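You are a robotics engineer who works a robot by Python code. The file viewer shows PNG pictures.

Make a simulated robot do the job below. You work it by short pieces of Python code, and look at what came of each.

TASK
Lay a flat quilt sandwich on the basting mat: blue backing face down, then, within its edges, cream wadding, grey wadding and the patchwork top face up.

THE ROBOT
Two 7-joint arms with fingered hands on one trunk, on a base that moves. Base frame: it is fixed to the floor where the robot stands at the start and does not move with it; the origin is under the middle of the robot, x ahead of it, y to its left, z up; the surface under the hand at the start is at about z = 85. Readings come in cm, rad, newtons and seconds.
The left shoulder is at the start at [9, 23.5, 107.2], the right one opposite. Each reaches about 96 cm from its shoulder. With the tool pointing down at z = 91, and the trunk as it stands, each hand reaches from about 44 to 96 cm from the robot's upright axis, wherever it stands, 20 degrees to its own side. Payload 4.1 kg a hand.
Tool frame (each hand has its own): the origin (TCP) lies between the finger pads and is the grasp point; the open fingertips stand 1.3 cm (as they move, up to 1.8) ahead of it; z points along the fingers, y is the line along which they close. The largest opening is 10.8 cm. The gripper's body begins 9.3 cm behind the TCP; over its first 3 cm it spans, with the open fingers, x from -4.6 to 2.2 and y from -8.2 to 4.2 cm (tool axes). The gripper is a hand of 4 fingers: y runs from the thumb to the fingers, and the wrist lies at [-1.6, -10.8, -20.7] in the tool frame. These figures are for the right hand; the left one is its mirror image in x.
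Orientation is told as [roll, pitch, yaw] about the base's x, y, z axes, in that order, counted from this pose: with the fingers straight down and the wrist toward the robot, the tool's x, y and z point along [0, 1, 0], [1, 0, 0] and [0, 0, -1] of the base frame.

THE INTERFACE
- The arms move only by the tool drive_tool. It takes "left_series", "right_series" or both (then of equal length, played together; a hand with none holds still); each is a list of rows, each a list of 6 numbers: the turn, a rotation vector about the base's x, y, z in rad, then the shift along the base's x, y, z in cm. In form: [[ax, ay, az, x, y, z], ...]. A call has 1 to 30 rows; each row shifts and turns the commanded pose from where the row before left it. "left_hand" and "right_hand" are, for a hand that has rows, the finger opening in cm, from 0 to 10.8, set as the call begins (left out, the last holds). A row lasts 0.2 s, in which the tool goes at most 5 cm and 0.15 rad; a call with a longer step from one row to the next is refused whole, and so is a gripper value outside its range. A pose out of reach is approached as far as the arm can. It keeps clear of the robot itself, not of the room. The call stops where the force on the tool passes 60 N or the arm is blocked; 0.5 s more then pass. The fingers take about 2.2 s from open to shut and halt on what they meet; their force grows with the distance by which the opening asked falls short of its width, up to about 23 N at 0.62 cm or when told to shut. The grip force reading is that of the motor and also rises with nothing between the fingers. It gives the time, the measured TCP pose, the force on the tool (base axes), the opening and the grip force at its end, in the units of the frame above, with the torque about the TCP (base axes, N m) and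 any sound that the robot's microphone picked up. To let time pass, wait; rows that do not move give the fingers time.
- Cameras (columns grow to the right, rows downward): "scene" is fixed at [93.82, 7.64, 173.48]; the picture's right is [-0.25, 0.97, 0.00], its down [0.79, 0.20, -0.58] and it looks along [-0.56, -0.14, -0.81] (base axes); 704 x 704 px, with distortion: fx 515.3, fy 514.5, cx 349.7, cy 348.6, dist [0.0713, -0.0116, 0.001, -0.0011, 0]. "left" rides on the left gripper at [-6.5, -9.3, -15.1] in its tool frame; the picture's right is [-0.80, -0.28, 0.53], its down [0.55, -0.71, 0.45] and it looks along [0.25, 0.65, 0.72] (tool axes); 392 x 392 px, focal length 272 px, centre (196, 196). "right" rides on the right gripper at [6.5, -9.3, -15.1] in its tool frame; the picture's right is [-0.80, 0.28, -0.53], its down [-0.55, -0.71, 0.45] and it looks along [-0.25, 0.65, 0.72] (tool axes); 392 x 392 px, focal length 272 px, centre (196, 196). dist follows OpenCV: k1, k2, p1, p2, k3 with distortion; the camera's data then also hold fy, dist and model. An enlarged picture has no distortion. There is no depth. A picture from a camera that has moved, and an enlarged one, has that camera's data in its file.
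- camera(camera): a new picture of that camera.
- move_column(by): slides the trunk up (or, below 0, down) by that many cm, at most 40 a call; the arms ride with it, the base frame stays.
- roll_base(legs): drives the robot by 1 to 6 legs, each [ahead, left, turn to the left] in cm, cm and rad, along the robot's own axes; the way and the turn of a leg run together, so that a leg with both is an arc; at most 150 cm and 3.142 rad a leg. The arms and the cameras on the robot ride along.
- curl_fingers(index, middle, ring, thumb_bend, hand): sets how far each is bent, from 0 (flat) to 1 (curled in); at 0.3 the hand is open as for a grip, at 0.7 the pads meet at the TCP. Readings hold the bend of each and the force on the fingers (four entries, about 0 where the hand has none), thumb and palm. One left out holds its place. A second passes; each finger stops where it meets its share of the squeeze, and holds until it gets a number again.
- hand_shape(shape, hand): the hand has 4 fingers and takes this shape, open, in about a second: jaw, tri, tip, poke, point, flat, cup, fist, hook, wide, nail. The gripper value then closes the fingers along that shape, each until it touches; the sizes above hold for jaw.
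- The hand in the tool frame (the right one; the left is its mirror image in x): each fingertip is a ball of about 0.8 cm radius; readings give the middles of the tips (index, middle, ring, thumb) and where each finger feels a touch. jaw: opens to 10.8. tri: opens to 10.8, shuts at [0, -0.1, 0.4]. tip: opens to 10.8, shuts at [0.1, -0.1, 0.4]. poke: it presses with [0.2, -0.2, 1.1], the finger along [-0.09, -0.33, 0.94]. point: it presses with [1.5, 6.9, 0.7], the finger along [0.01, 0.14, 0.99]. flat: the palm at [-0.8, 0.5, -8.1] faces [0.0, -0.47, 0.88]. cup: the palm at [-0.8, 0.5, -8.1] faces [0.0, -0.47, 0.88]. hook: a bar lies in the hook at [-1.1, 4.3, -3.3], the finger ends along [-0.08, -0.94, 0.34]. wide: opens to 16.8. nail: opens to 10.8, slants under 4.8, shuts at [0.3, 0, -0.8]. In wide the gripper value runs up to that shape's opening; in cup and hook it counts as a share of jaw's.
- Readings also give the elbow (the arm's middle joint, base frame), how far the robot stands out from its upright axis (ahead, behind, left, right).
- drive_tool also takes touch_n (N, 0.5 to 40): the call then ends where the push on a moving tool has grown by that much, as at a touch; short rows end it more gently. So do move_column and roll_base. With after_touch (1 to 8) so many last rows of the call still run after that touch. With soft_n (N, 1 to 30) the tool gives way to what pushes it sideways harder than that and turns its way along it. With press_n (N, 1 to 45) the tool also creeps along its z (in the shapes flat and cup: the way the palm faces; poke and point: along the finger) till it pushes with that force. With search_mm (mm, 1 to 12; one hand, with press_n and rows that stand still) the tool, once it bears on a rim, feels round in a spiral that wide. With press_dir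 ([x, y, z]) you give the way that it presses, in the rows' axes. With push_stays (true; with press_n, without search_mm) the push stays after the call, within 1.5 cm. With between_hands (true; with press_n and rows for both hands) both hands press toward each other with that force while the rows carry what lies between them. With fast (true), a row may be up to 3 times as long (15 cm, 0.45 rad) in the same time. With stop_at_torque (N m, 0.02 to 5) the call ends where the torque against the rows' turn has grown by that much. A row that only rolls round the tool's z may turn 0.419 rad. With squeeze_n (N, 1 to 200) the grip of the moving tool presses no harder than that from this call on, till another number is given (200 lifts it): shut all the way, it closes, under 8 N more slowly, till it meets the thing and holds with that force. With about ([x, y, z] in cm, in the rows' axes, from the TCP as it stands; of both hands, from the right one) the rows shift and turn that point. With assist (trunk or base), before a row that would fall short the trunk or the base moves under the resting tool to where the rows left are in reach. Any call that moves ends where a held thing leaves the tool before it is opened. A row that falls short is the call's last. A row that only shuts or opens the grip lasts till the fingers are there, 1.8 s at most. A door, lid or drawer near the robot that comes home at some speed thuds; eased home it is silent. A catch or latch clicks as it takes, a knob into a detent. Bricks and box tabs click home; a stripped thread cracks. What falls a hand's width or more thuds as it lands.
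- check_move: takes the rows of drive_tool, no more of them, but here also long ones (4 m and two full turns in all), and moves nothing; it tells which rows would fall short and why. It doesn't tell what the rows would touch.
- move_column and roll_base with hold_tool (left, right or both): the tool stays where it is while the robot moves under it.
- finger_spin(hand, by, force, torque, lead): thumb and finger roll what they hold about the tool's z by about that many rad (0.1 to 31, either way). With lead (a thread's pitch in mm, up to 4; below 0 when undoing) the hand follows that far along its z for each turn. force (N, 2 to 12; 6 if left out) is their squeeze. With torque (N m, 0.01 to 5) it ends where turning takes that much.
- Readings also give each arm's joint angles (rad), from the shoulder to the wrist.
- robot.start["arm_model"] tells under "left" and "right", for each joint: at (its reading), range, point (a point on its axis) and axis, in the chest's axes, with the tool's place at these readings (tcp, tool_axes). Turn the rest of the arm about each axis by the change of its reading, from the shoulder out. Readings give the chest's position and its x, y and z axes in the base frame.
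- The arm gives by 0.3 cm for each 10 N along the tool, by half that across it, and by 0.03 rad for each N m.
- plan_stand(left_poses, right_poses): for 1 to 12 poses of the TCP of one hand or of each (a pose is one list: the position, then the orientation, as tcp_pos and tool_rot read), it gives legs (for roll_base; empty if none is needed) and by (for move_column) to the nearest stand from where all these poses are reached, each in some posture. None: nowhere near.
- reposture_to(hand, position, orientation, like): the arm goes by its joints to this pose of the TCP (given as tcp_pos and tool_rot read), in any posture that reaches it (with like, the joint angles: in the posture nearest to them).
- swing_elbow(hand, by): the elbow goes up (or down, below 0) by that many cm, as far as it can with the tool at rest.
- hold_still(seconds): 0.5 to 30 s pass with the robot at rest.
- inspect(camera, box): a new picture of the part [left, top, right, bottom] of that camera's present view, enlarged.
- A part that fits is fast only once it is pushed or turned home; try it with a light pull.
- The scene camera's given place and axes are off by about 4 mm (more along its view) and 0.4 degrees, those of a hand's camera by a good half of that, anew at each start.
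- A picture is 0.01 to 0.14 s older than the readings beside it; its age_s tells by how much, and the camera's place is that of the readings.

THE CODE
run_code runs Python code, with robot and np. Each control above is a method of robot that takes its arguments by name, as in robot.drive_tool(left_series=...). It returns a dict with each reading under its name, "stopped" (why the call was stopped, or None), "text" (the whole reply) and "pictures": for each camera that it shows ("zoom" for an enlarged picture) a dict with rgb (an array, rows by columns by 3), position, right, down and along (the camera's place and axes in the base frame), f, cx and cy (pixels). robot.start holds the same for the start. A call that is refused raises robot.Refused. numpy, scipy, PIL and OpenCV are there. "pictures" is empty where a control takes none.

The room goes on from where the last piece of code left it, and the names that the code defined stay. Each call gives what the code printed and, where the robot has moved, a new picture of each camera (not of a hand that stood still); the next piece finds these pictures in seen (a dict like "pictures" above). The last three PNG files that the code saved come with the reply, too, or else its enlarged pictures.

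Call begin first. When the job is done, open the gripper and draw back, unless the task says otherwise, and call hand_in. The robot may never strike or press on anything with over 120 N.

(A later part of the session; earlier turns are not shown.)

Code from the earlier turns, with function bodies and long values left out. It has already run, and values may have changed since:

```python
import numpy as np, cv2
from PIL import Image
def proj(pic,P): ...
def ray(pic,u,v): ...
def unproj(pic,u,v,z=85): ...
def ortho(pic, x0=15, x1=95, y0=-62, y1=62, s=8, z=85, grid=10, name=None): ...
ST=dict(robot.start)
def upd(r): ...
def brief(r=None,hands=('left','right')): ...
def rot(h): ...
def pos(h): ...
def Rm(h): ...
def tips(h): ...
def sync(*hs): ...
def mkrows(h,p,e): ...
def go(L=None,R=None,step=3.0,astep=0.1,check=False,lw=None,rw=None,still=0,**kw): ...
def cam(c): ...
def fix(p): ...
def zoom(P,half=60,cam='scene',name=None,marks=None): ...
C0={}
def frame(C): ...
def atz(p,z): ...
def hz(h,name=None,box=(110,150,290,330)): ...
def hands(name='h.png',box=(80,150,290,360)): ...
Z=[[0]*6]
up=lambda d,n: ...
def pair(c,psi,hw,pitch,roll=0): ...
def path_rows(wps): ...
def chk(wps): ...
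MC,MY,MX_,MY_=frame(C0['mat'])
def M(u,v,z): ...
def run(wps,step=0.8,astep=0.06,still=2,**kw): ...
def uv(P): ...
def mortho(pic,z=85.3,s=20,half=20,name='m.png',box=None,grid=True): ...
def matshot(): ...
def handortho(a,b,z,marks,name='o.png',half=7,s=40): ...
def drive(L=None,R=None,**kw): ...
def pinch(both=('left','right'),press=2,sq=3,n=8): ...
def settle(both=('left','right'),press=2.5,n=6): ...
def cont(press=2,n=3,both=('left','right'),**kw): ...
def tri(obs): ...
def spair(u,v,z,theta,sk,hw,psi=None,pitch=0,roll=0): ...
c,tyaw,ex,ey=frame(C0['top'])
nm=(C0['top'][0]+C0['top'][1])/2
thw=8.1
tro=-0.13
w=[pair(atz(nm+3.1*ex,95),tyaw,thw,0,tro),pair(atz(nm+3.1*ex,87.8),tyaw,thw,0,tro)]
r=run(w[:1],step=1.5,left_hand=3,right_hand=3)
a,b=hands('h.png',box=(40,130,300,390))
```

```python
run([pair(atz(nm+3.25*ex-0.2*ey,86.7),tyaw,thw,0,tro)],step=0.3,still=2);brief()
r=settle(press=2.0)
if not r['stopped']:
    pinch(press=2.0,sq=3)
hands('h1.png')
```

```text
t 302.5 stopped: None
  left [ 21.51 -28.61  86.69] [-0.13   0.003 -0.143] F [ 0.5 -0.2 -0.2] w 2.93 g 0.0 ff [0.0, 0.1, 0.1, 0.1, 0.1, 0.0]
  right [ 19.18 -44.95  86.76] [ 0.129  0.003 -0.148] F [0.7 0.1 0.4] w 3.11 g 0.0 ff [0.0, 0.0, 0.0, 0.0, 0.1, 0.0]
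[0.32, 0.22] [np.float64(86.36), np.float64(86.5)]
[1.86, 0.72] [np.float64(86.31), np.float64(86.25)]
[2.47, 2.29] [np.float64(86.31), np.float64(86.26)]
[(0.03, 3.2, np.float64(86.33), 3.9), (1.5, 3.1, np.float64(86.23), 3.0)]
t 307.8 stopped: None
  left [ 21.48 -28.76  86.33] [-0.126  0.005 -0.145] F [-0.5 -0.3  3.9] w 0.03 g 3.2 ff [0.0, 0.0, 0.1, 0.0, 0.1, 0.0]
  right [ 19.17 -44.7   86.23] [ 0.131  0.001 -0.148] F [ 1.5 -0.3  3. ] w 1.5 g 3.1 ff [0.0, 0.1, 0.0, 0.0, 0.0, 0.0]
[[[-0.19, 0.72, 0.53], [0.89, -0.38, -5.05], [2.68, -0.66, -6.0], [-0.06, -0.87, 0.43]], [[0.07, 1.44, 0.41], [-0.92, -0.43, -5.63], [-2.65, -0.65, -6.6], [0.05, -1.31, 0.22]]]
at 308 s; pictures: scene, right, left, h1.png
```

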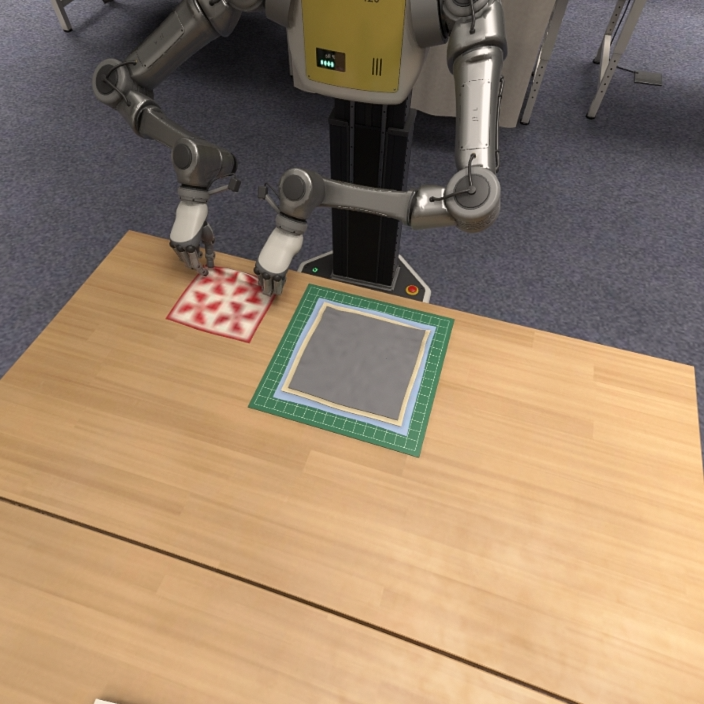

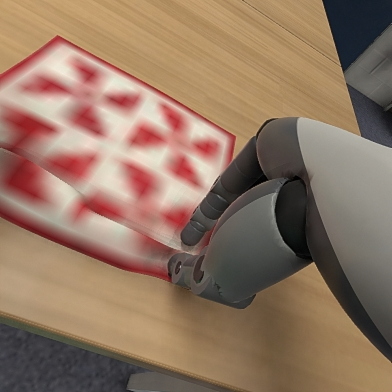

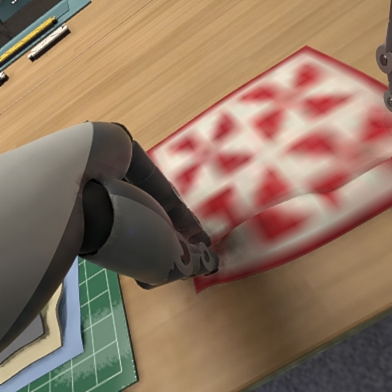

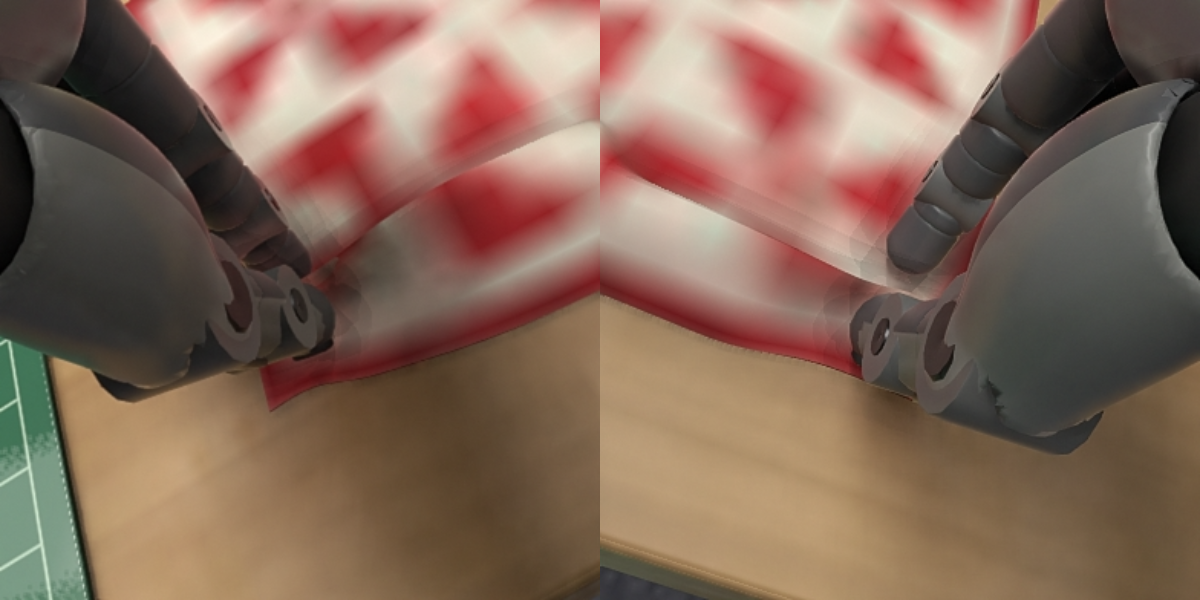

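```python
cont(press=1.2,n=2)
if not ST['stopped'] and ST['right_width']>0.6:
    cont(press=1.3,n=1,both=('right',),squeeze_n=4,right_hand=0)
    if not ST['stopped'] and ST['right_width']>0.3: cont(press=1.3,n=1,both=('right',))
brief();hands('h1.png')
```

```text
[(0.03, 2.5, 86.37, 1.98), (0.75, 3.0, 86.19, 1.72)]
[(0.03, 3.1, 86.36, 1.11), (0.51, 2.5, 86.22, 1.46)]
[[[-0.19, 0.58, 0.47], [-0.1, -1.0, 0.36]], [[0.09, 0.83, 0.44], [0.01, -0.87, 0.32]]]
t 309.9 stopped: None
  left [ 21.5  -28.69  86.36] [-0.128  0.005 -0.143] F [-0.4  0.3  2.3] w 0.03 g 3.1 ff [0.1, 0.0, 0.0, 0.0, 0.0, 0.1]
  right [ 19.17 -44.73  86.22] [ 0.129  0.003 -0.148] F [0.  0.9 0.7] w 0.51 g 2.5 ff [0.0, 0.0, 0.0, 0.0, 0.0, 0.1]
at 310 s; pictures: scene, right, h1.png
```

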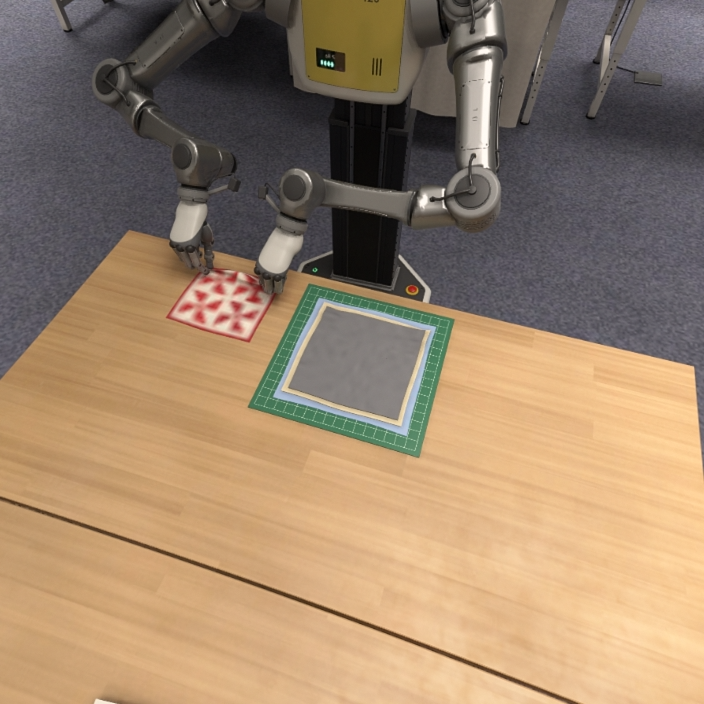

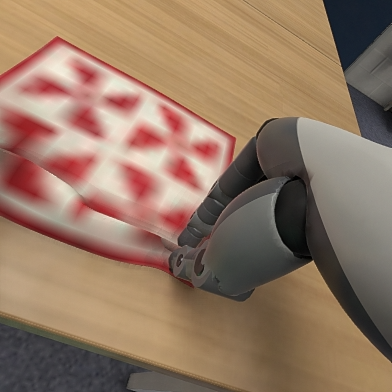

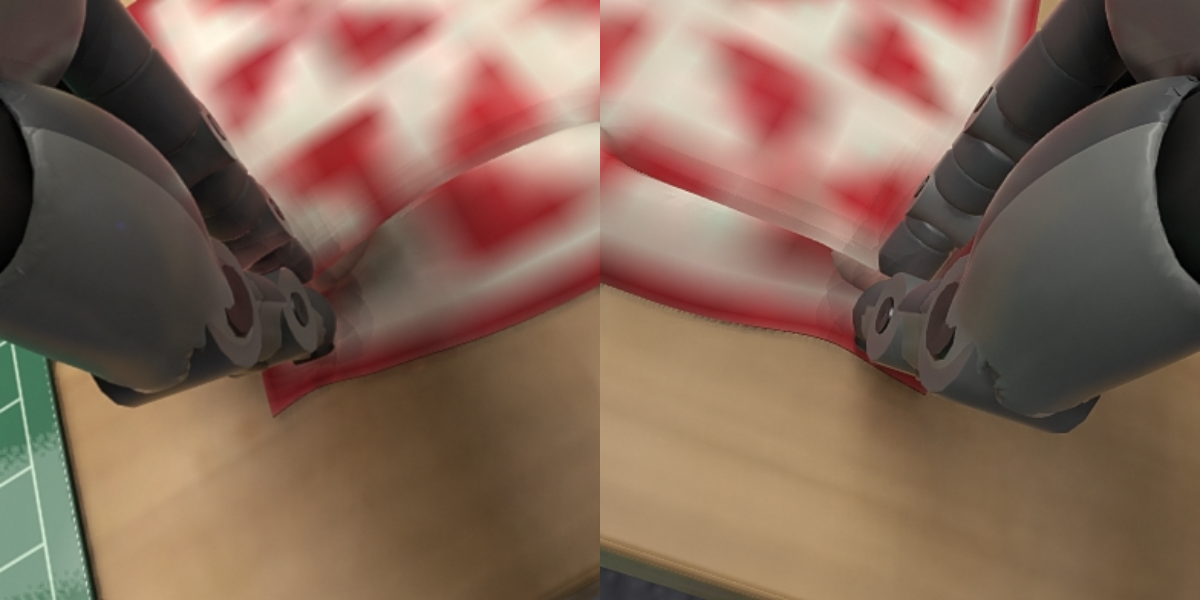

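```python
rows=up(0.15,4)+[np.r_[0,0,0,0.15*ex+[0,0,0.5]]]*6+Z*1
r=drive(rows,rows);brief();print([[ST[h+'_fingertips'][i] for i in(0,3)] for h in('left','right')])
hands('h1.png')
z=zoom(atz(c,88),half=80,name='z.png')
```

```text
t 312.5 stopped: None
  left [ 22.33 -28.71  89.87] [-0.128  0.004 -0.143] F [ 0.8  0.  -1. ] w 0.03 g 3.2 ff [0.0, 0.0, 0.0, 0.0, 0.1, 0.0]
  right [ 20.11 -44.82  89.82] [ 0.129  0.003 -0.148] F [-0.1 -0.2  0.1] w 0.51 g 3.5 ff [0.0, 0.0, 0.0, 0.0, 0.1, 0.1]
[[[-0.19, 0.58, 0.47], [-0.1, -1.0, 0.36]], [[0.09, 0.83, 0.44], [0.01, -0.87, 0.32]]]
at 314 s; pictures: scene, right, left, h1.png, z.png
```

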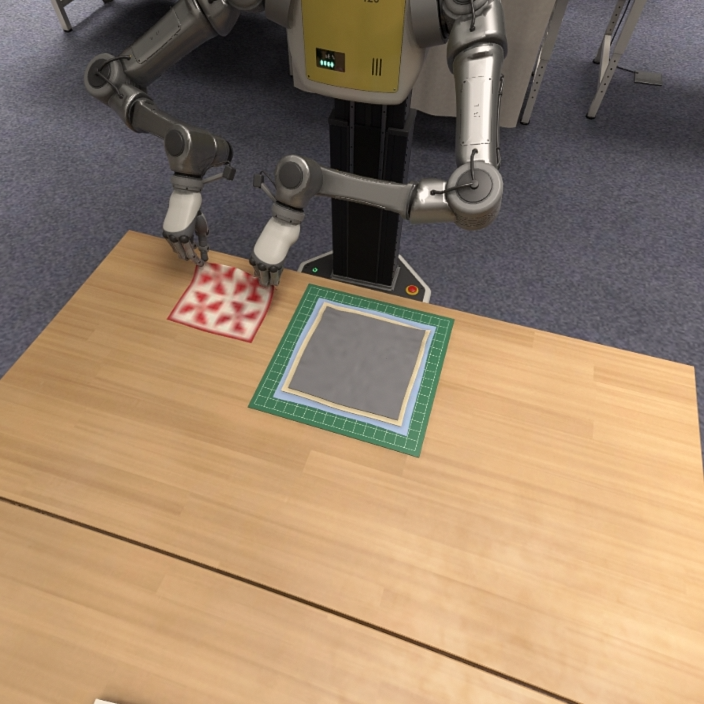

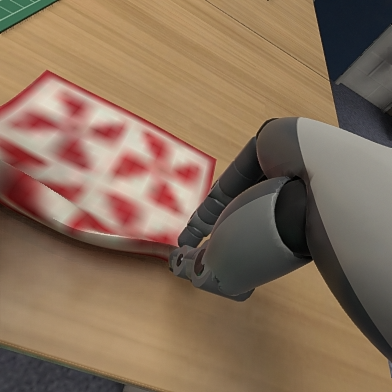

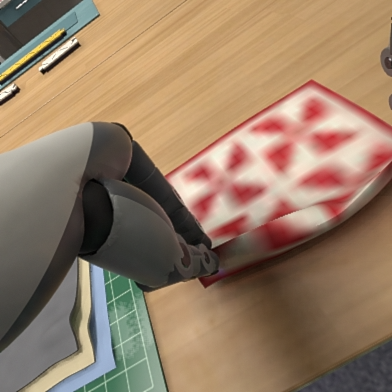

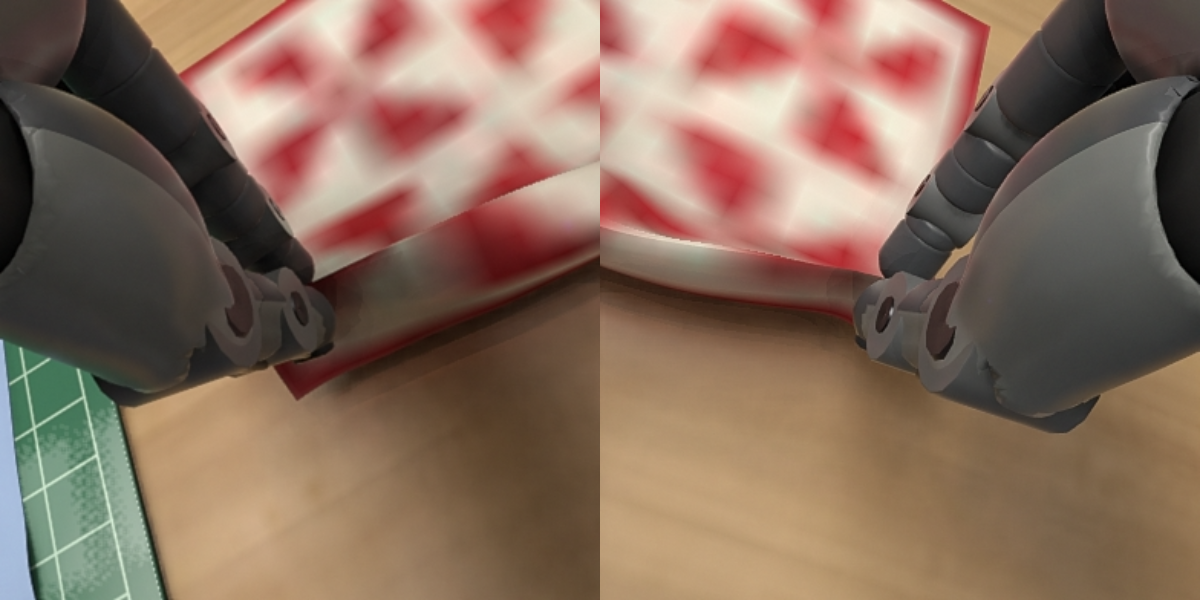

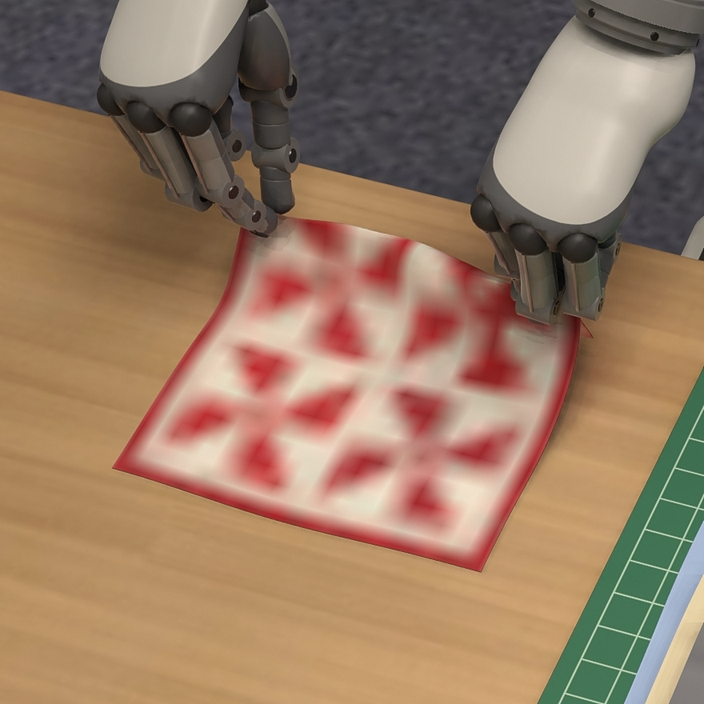

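```python
thw=np.linalg.norm((pos('left')-pos('right'))[:2])/2-0.03;print(thw)
r=run([pair(atz(nm+9*ex,97),tyaw,thw,0,tro),pair(atz(nm+13*ex,107),tyaw,thw,0,tro)],step=1.1);brief()
if not r['stopped']:
    r=run([pair(M(10,0.2,106),MY,thw,0,tro)],step=1.5,still=5);brief()
print(ST['left_elbow'],ST['right_elbow'])
z=matshot();Image.fromarray(z['rgb']).save('z.png')
a,b=hands('h.png',box=(0,190,200,390))
```

```text
8.101120771455802
t 319.4 stopped: None
  left [ 31.15 -30.1  106.97] [-0.132 -0.004 -0.154] F [-0.7  0.3 -0.7] w 0.03 g 3.3 ff [0.0, 0.0, 0.0, 0.1, 0.0, 0.0]
  right [ 28.81 -46.02 106.73] [ 0.129  0.003 -0.148] F [ 0.1 -0.3 -0.2] w 0.52 g 2.6 ff [0.0, 0.0, 0.0, 0.0, 0.0, 0.0]
t 326.4 stopped: None
  left [ 45.55   2.61 105.9 ] [-0.135 -0.007 -0.069] F [-0.7  0.  -0.3] w 0.03 g 2.9 ff [0.0, 0.0, 0.0, 0.0, 0.0, 0.0]
  right [ 44.58 -13.52 105.91] [ 0.131  0.    -0.068] F [-0.4 -0.1 -0.3] w 0.52 g 2.6 ff [0.0, 0.0, 0.1, 0.0, 0.0, 0.0]
[5.63, 26.0, 123.7] [12.39, -43.46, 119.35]
at 326 s; pictures: scene, right, left, z.png, h.png
```

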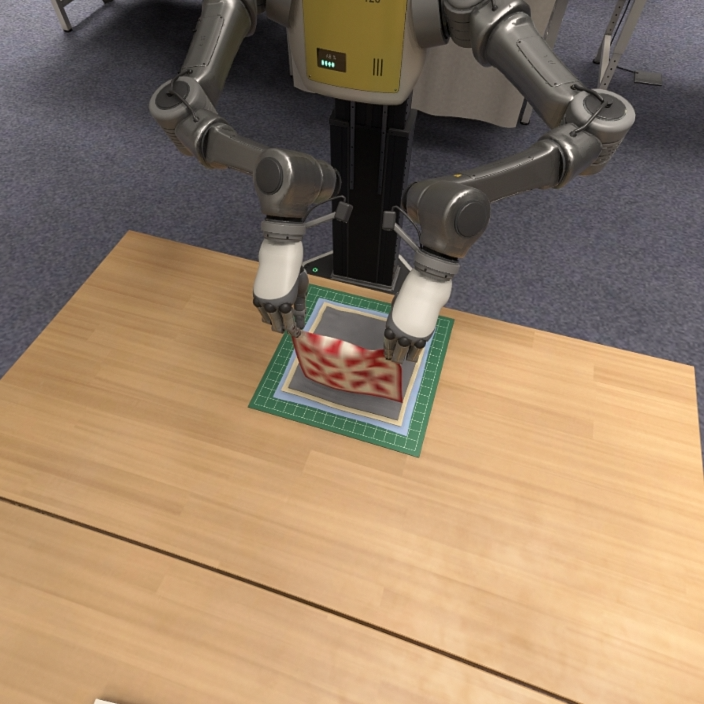

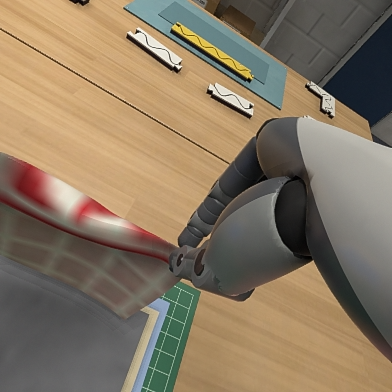

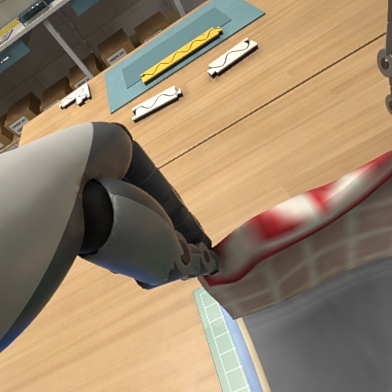

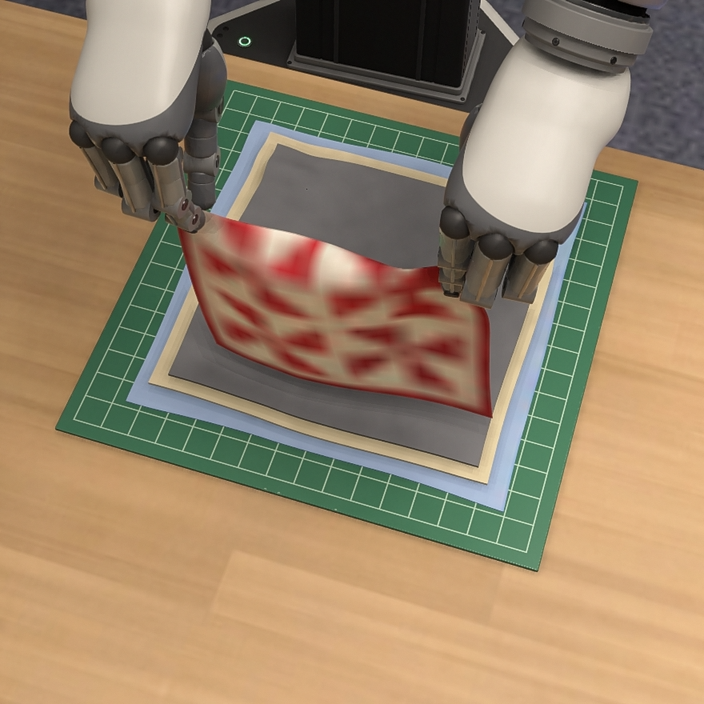

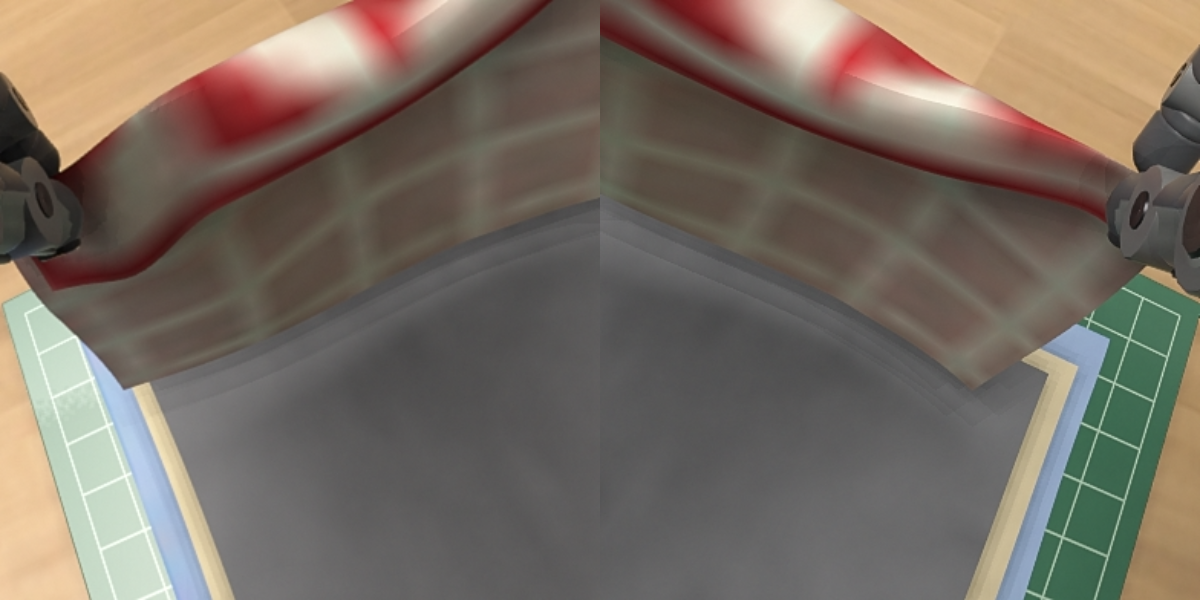

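```python
k=392/600
for o in([(z,493,417),(a,124*k,389*k)],[(z,217,343),(b,376*k,389*k)]):
    X,e=tri(o);print(X.round(2),uv(X).round(2),e)
print(uv(pos('left')),uv(pos('right')));print(uv(unproj(z,330,385,89.3)))
```

```text
[45.39  6.   89.83] [ 9.67 11.53] [0.21, 0.21]
[ 43.25 -13.45  88.1 ] [ 8.76 -8.01] [0.05, 0.05]
[10.04121012  8.16276683] [10.0875548  -7.99630654]
[10.24087632  0.73742672]
at 326 s; pictures: none, as the robot has not moved
```

```python
sk=0.72;zb=86.1;u0=11.6;v0=0.15
sp=lambda u,h,th,ps=0,pitch=0:spair(u,v0,zb+h,th,sk,thw,MY+ps,pitch,tro)
r=run([sp(u0,18.3,np.pi/2,0.015)],step=0.4,still=4)
if not r['stopped']:
    r=run([sp(u0,17.1,np.pi/2,0.015),sp(u0-2.5,16.6,1.42,0.008),sp(u0-5,15.6,1.3,0),sp(u0-7,14.3,1.2,-0.005)],step=0.45,still=3)
brief()
TB=(-9.75,9.95,-9.55,10.15)
z=matshot();Image.fromarray(z['rgb']).save('z.png');mortho(z,z=86.15,box=TB)
```

```text
t 333.9 stopped: None
  left [40.22  2.92 99.62] [-0.138 -0.002 -0.076] F [0.2 0.9 0. ] w 0.03 g 2.9 ff [0.0, 0.0, 0.0, 0.0, 0.0, 0.0]
  right [ 39.   -13.38 101.08] [ 0.128 -0.003 -0.068] F [-0.2 -0.3 -1.1] w 0.52 g 2.9 ff [0.0, 0.0, 0.0, 0.1, 0.1, 0.1]
at 334 s; pictures: scene, right, left, z.png, m.png
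```

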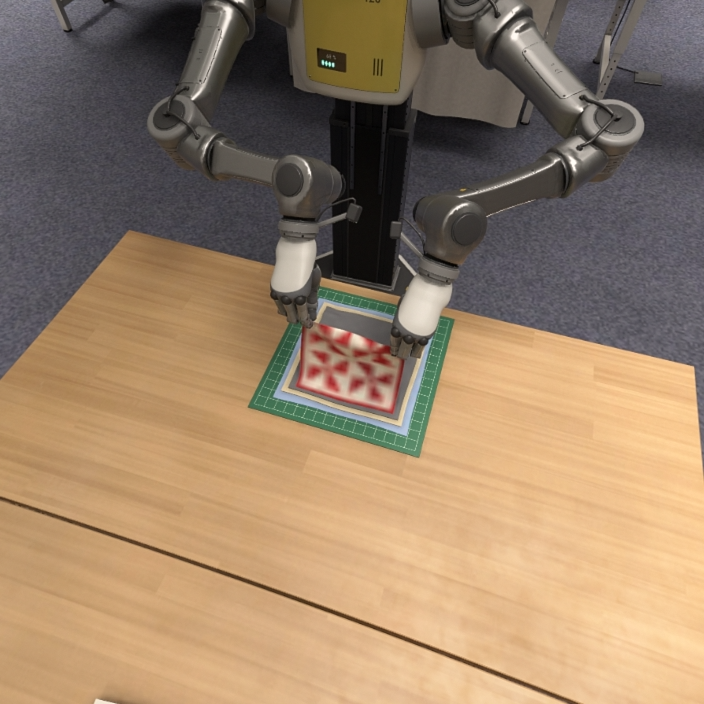

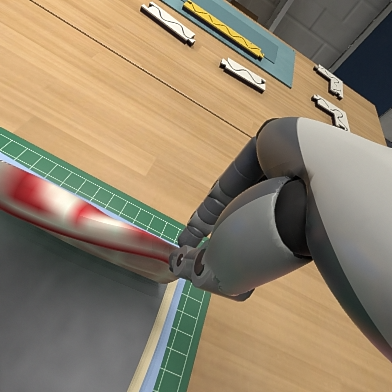

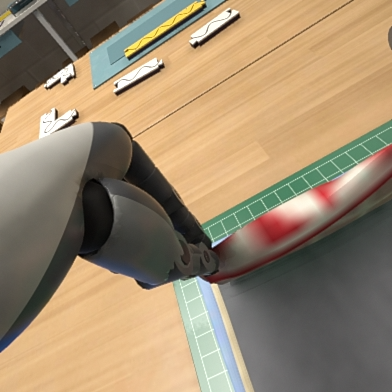

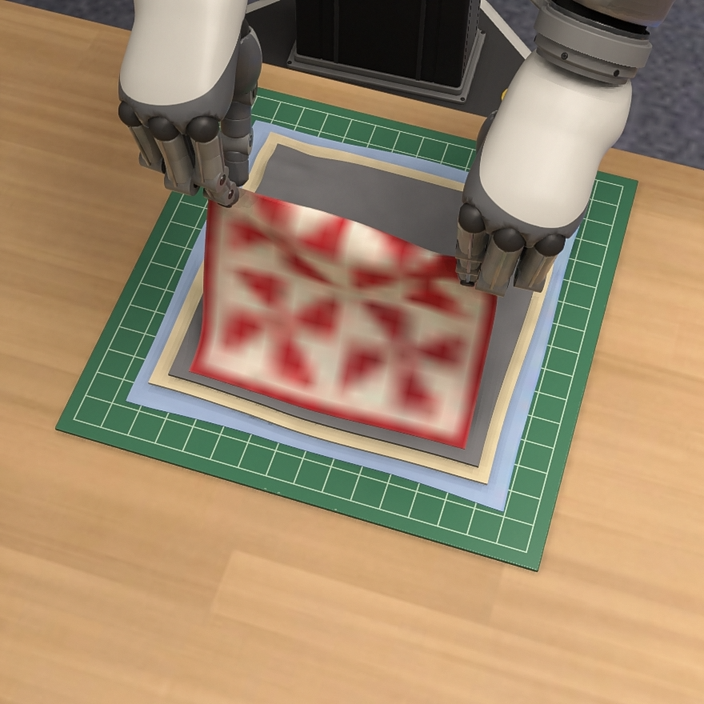

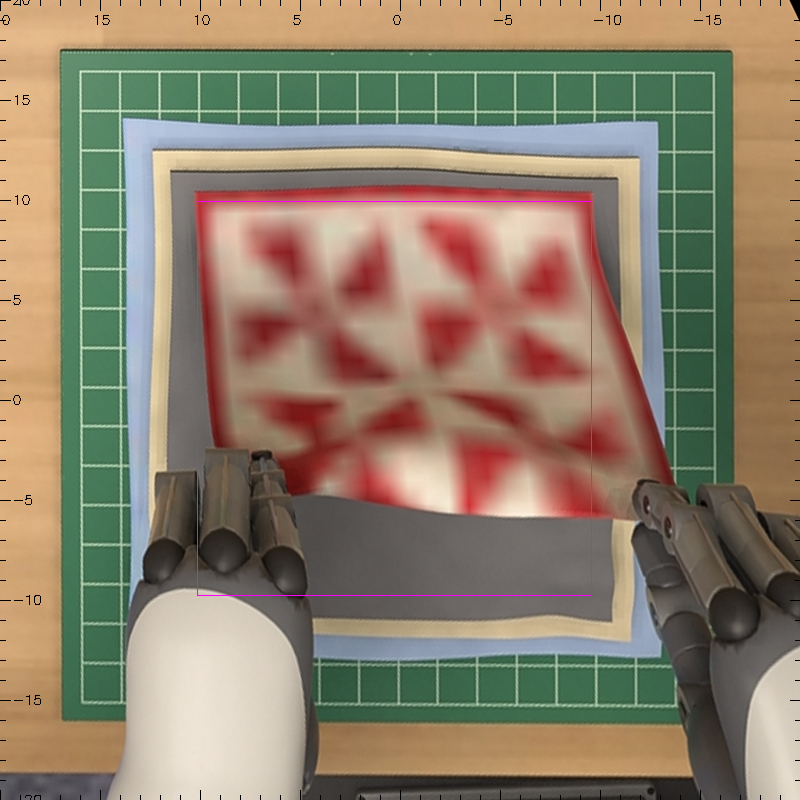

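```python
ue=10.4;v0=0.25
w=[sp(ue-8.8,12,1.1,-0.008,0.08),sp(ue-11.2,9.3,1.0,-0.012,0.18),sp(ue-12.6,7.2,0.85,-0.012,0.3)]
t=chk(w);print(t)
if t.startswith('every'):
    r=run(w,step=0.45,astep=0.03,still=3);brief();print(ST['left_elbow'],ST['right_elbow'])
    z=matshot();Image.fromarray(z['rgb']).save('z.png');mortho(z,z=86.15,box=TB)
    hands('h.png',box=(20,150,260,390))
```

```text
every row is in reach
left fingertips at the last pose, as now bent (base frame): [[34.2, 3.1, 92.2], [35.3, 5.0, 98.3], [35.4, 6.9, 98.9], [32.9, 3.3, 92.6]]
right fingertips at the last pose, as now bent (base frame): [[32.6, -12.6, 93.2], [33.0, -14.4, 99.2], [32.9, -16.3, 99.9], [31.1, -12.5, 93.8]]
t 339.6 stopped: None
  left [33.85  3.43 92.59] [-0.132  0.294 -0.083] F [ 0.2 -0.3  0. ] w 0.03 g 3.3 ff [0.0, 0.1, 0.0, 0.1, 0.0, 0.0]
  right [ 31.75 -12.63  93.81] [ 0.13   0.296 -0.076] F [ 0.1 -0.1 -0.7] w 0.52 g 3.1 ff [0.1, 0.0, 0.1, 0.0, 0.0, 0.0]
[2.54, 29.04, 119.64] [9.22, -45.96, 111.07]
at 340 s; pictures: scene, right, left, z.png, m.png, h.png
```

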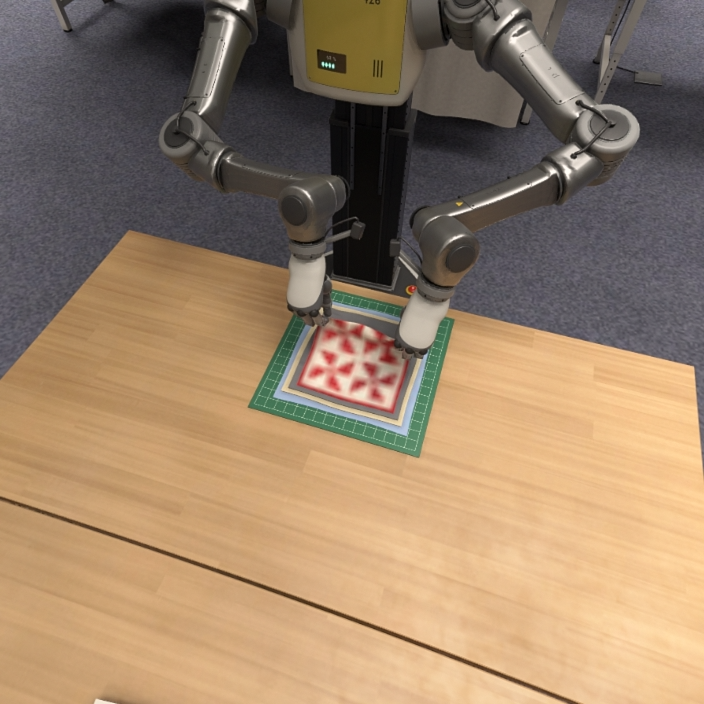

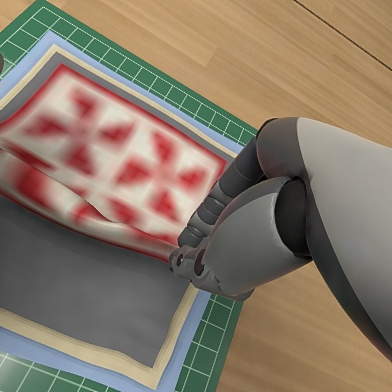

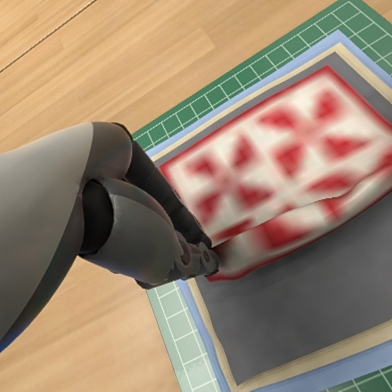

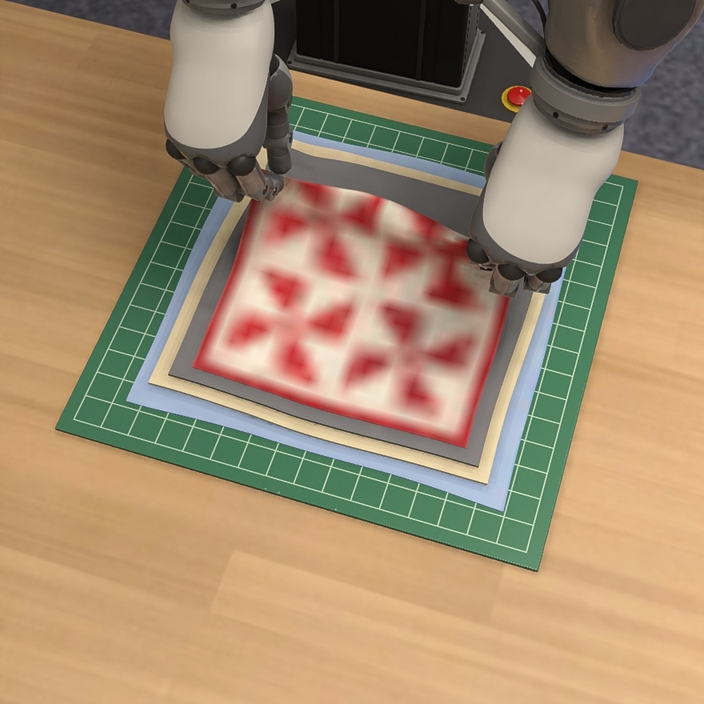

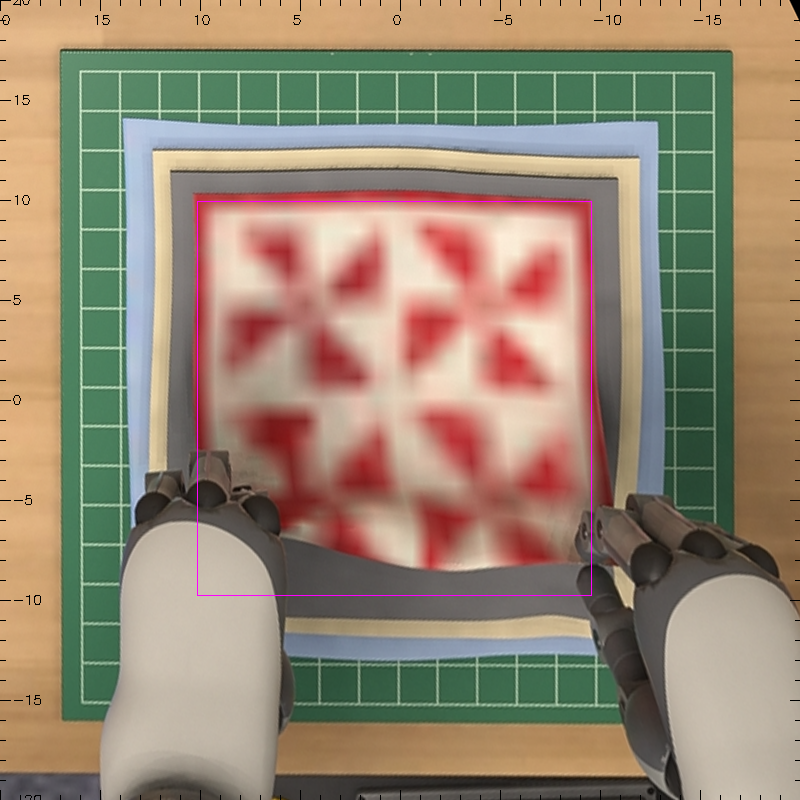

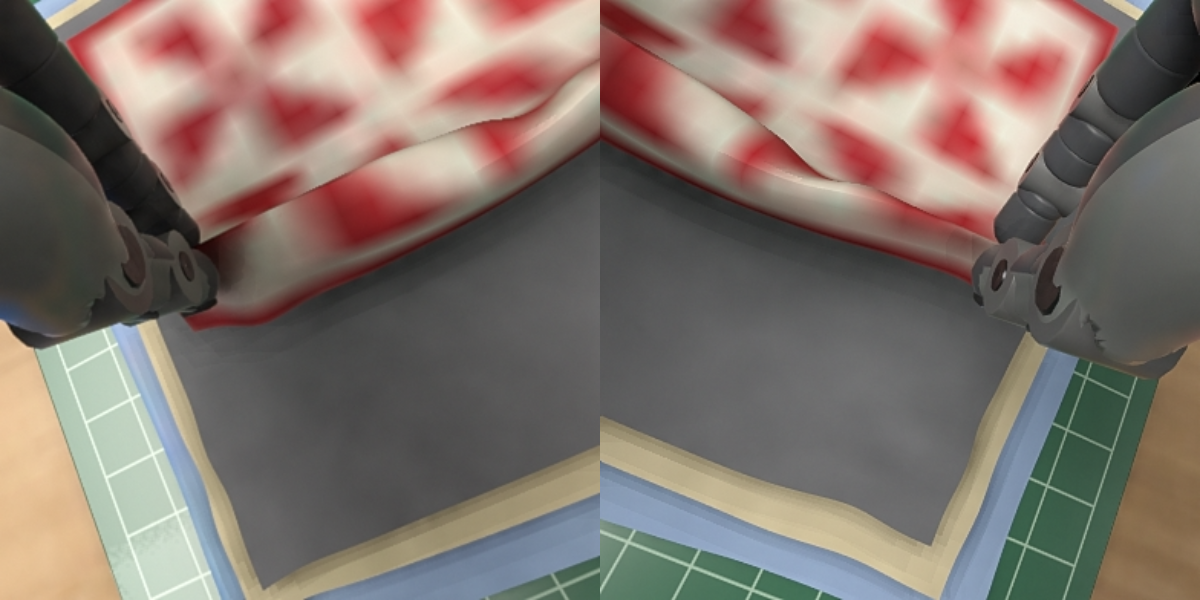

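```python
w=[sp(ue-11.9,7.7,0.9,-0.012,0.6)]
t=chk(w);print(t)
if t.startswith('every'):
    r=run(w,step=0.45,astep=0.04,still=3);brief();print(ST['left_elbow'],ST['right_elbow'])
    z=matshot();Image.fromarray(z['rgb']).save('z.png');mortho(z,z=86.15,box=TB)
    a,b=hands('h.png',box=(0,120,260,380))
```

```text
every row is in reach
left fingertips at the last pose, as now bent (base frame): [[34.7, 3.1, 92.6], [37.5, 4.8, 98.1], [37.8, 6.7, 98.7], [33.5, 3.3, 93.3]]
right fingertips at the last pose, as now bent (base frame): [[33.1, -12.6, 93.6], [35.3, -14.6, 99.1], [35.3, -16.5, 99.8], [31.9, -12.6, 94.6]]
t 342.0 stopped: None
  left [34.49  3.5  93.23] [-0.135  0.591 -0.081] F [-1.  -0.7 -0.5] w 0.03 g 3.0 ff [0.0, 0.0, 0.0, 0.1, 0.0, 0.0]
  right [ 32.45 -12.74  94.4 ] [ 0.13   0.594 -0.076] F [ 0.3 -0.1  0.7] w 0.52 g 3.0 ff [0.0, 0.0, 0.1, 0.1, 0.0, 0.0]
[6.77, 24.29, 120.85] [10.54, -42.2, 114.39]
at 342 s; pictures: scene, right, left, z.png, m.png, h.png
```

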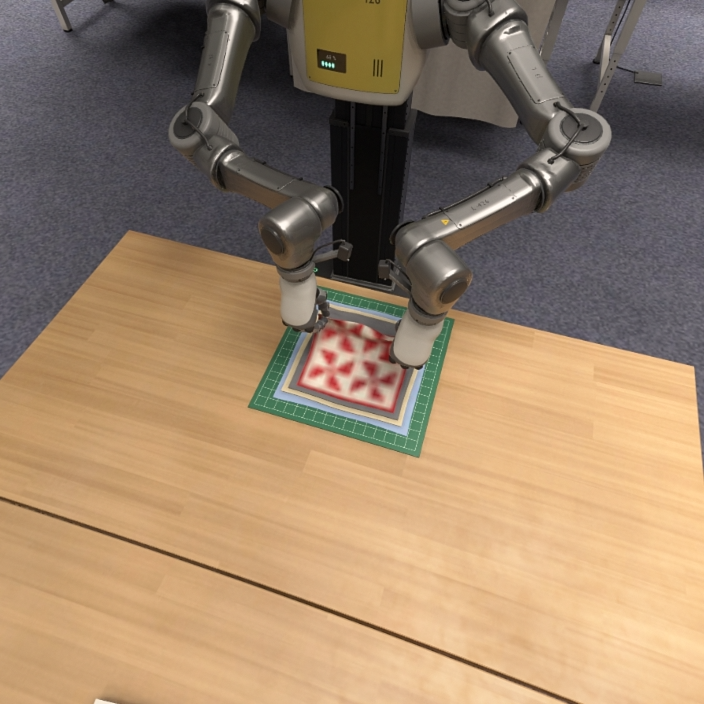

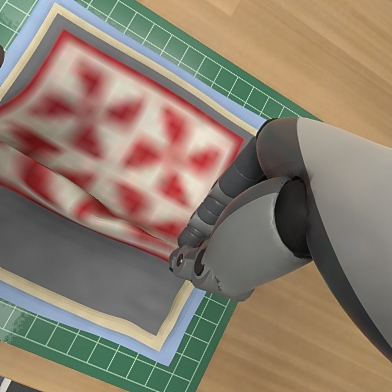

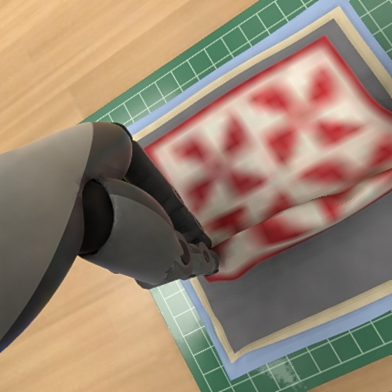

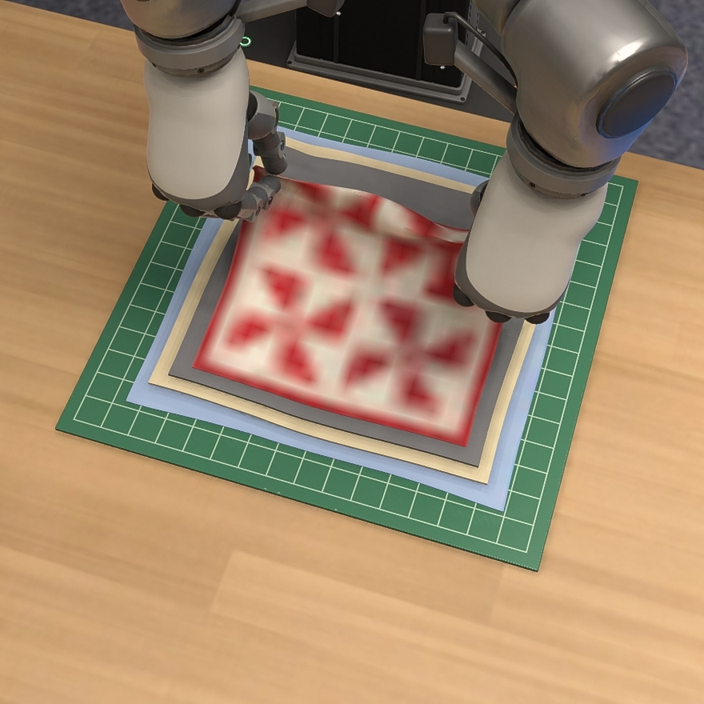

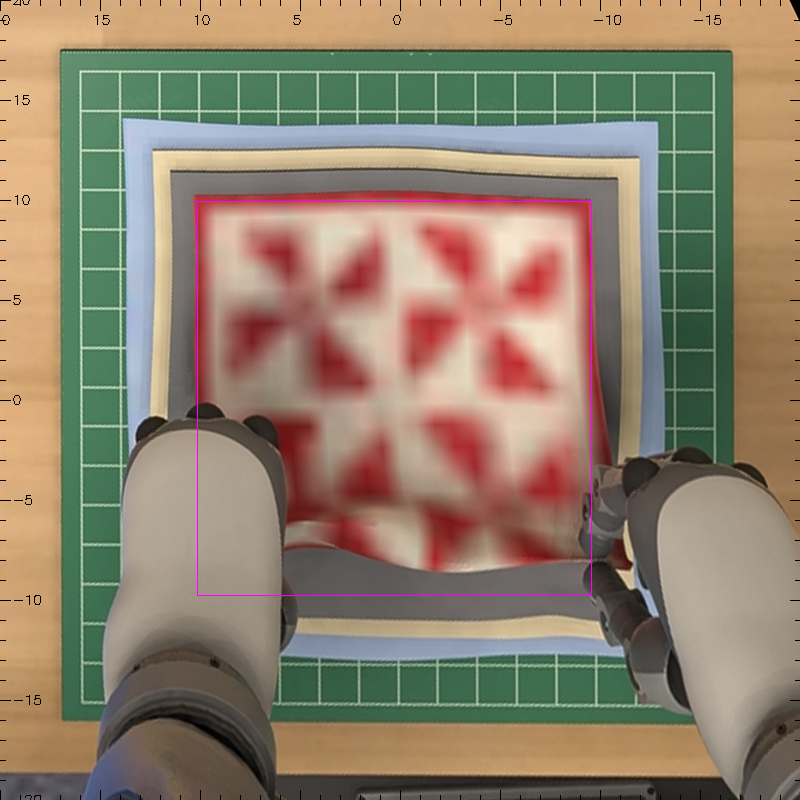

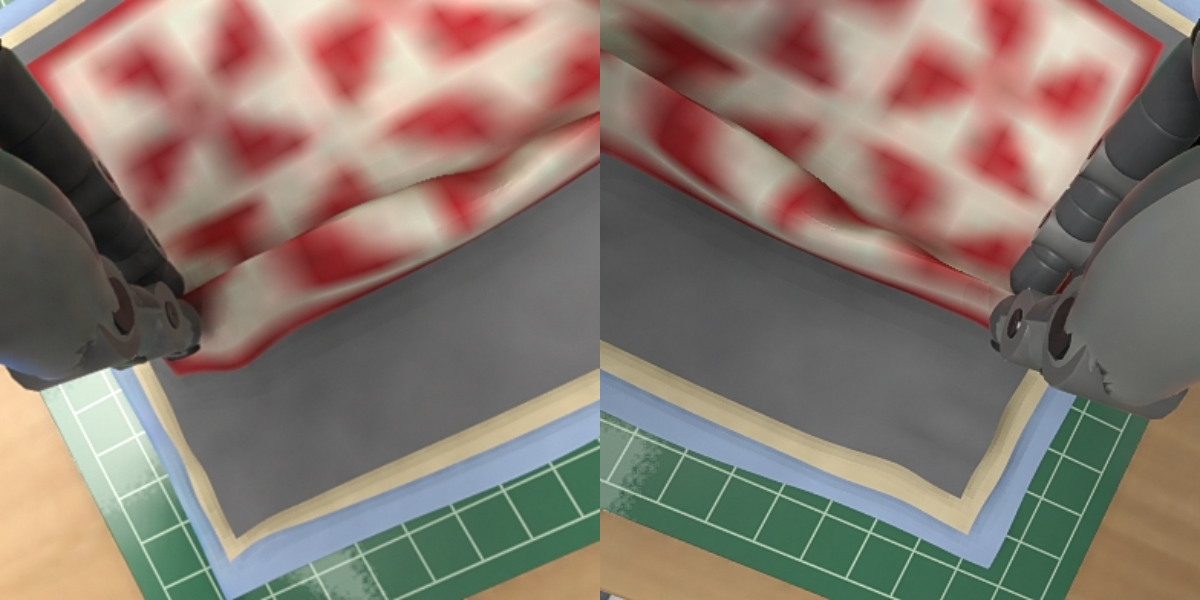

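```python
rows=Z*3+up(0.7,6)
r=drive(rows,rows,left_hand=5,right_hand=5)
w=[pair(M(-7,0,102),MY,12,0),pair(M(-12,0,102),MY,13,-0.3)]
r=run(w,step=1.5,astep=0.08);brief();print(ST['left_elbow'],ST['right_elbow'])
z=matshot();Image.fromarray(z['rgb']).save('z.png');mortho(z,z=86.15,box=TB)
a,b=hands('h.png',box=(0,170,220,390))
```

```text
t 348.3 stopped: None
  left [ 23.73   8.68 101.87] [ 0.008 -0.303 -0.068] F [-0.6 -0.4 -1.1] w 4.98 g 0.0 ff [0.0, 0.0, 0.0, 0.0, 0.1, 0.0]
  right [ 22.31 -17.36 102.15] [ 0.002 -0.306 -0.065] F [-0.2  0.2  0. ] w 5.09 g 0.0 ff [0.1, 0.1, 0.0, 0.0, 0.0, 0.0]
[-12.1, 38.92, 122.5] [9.64, -51.21, 113.64]
at 348 s; pictures: scene, right, left, z.png, m.png, h.png
```

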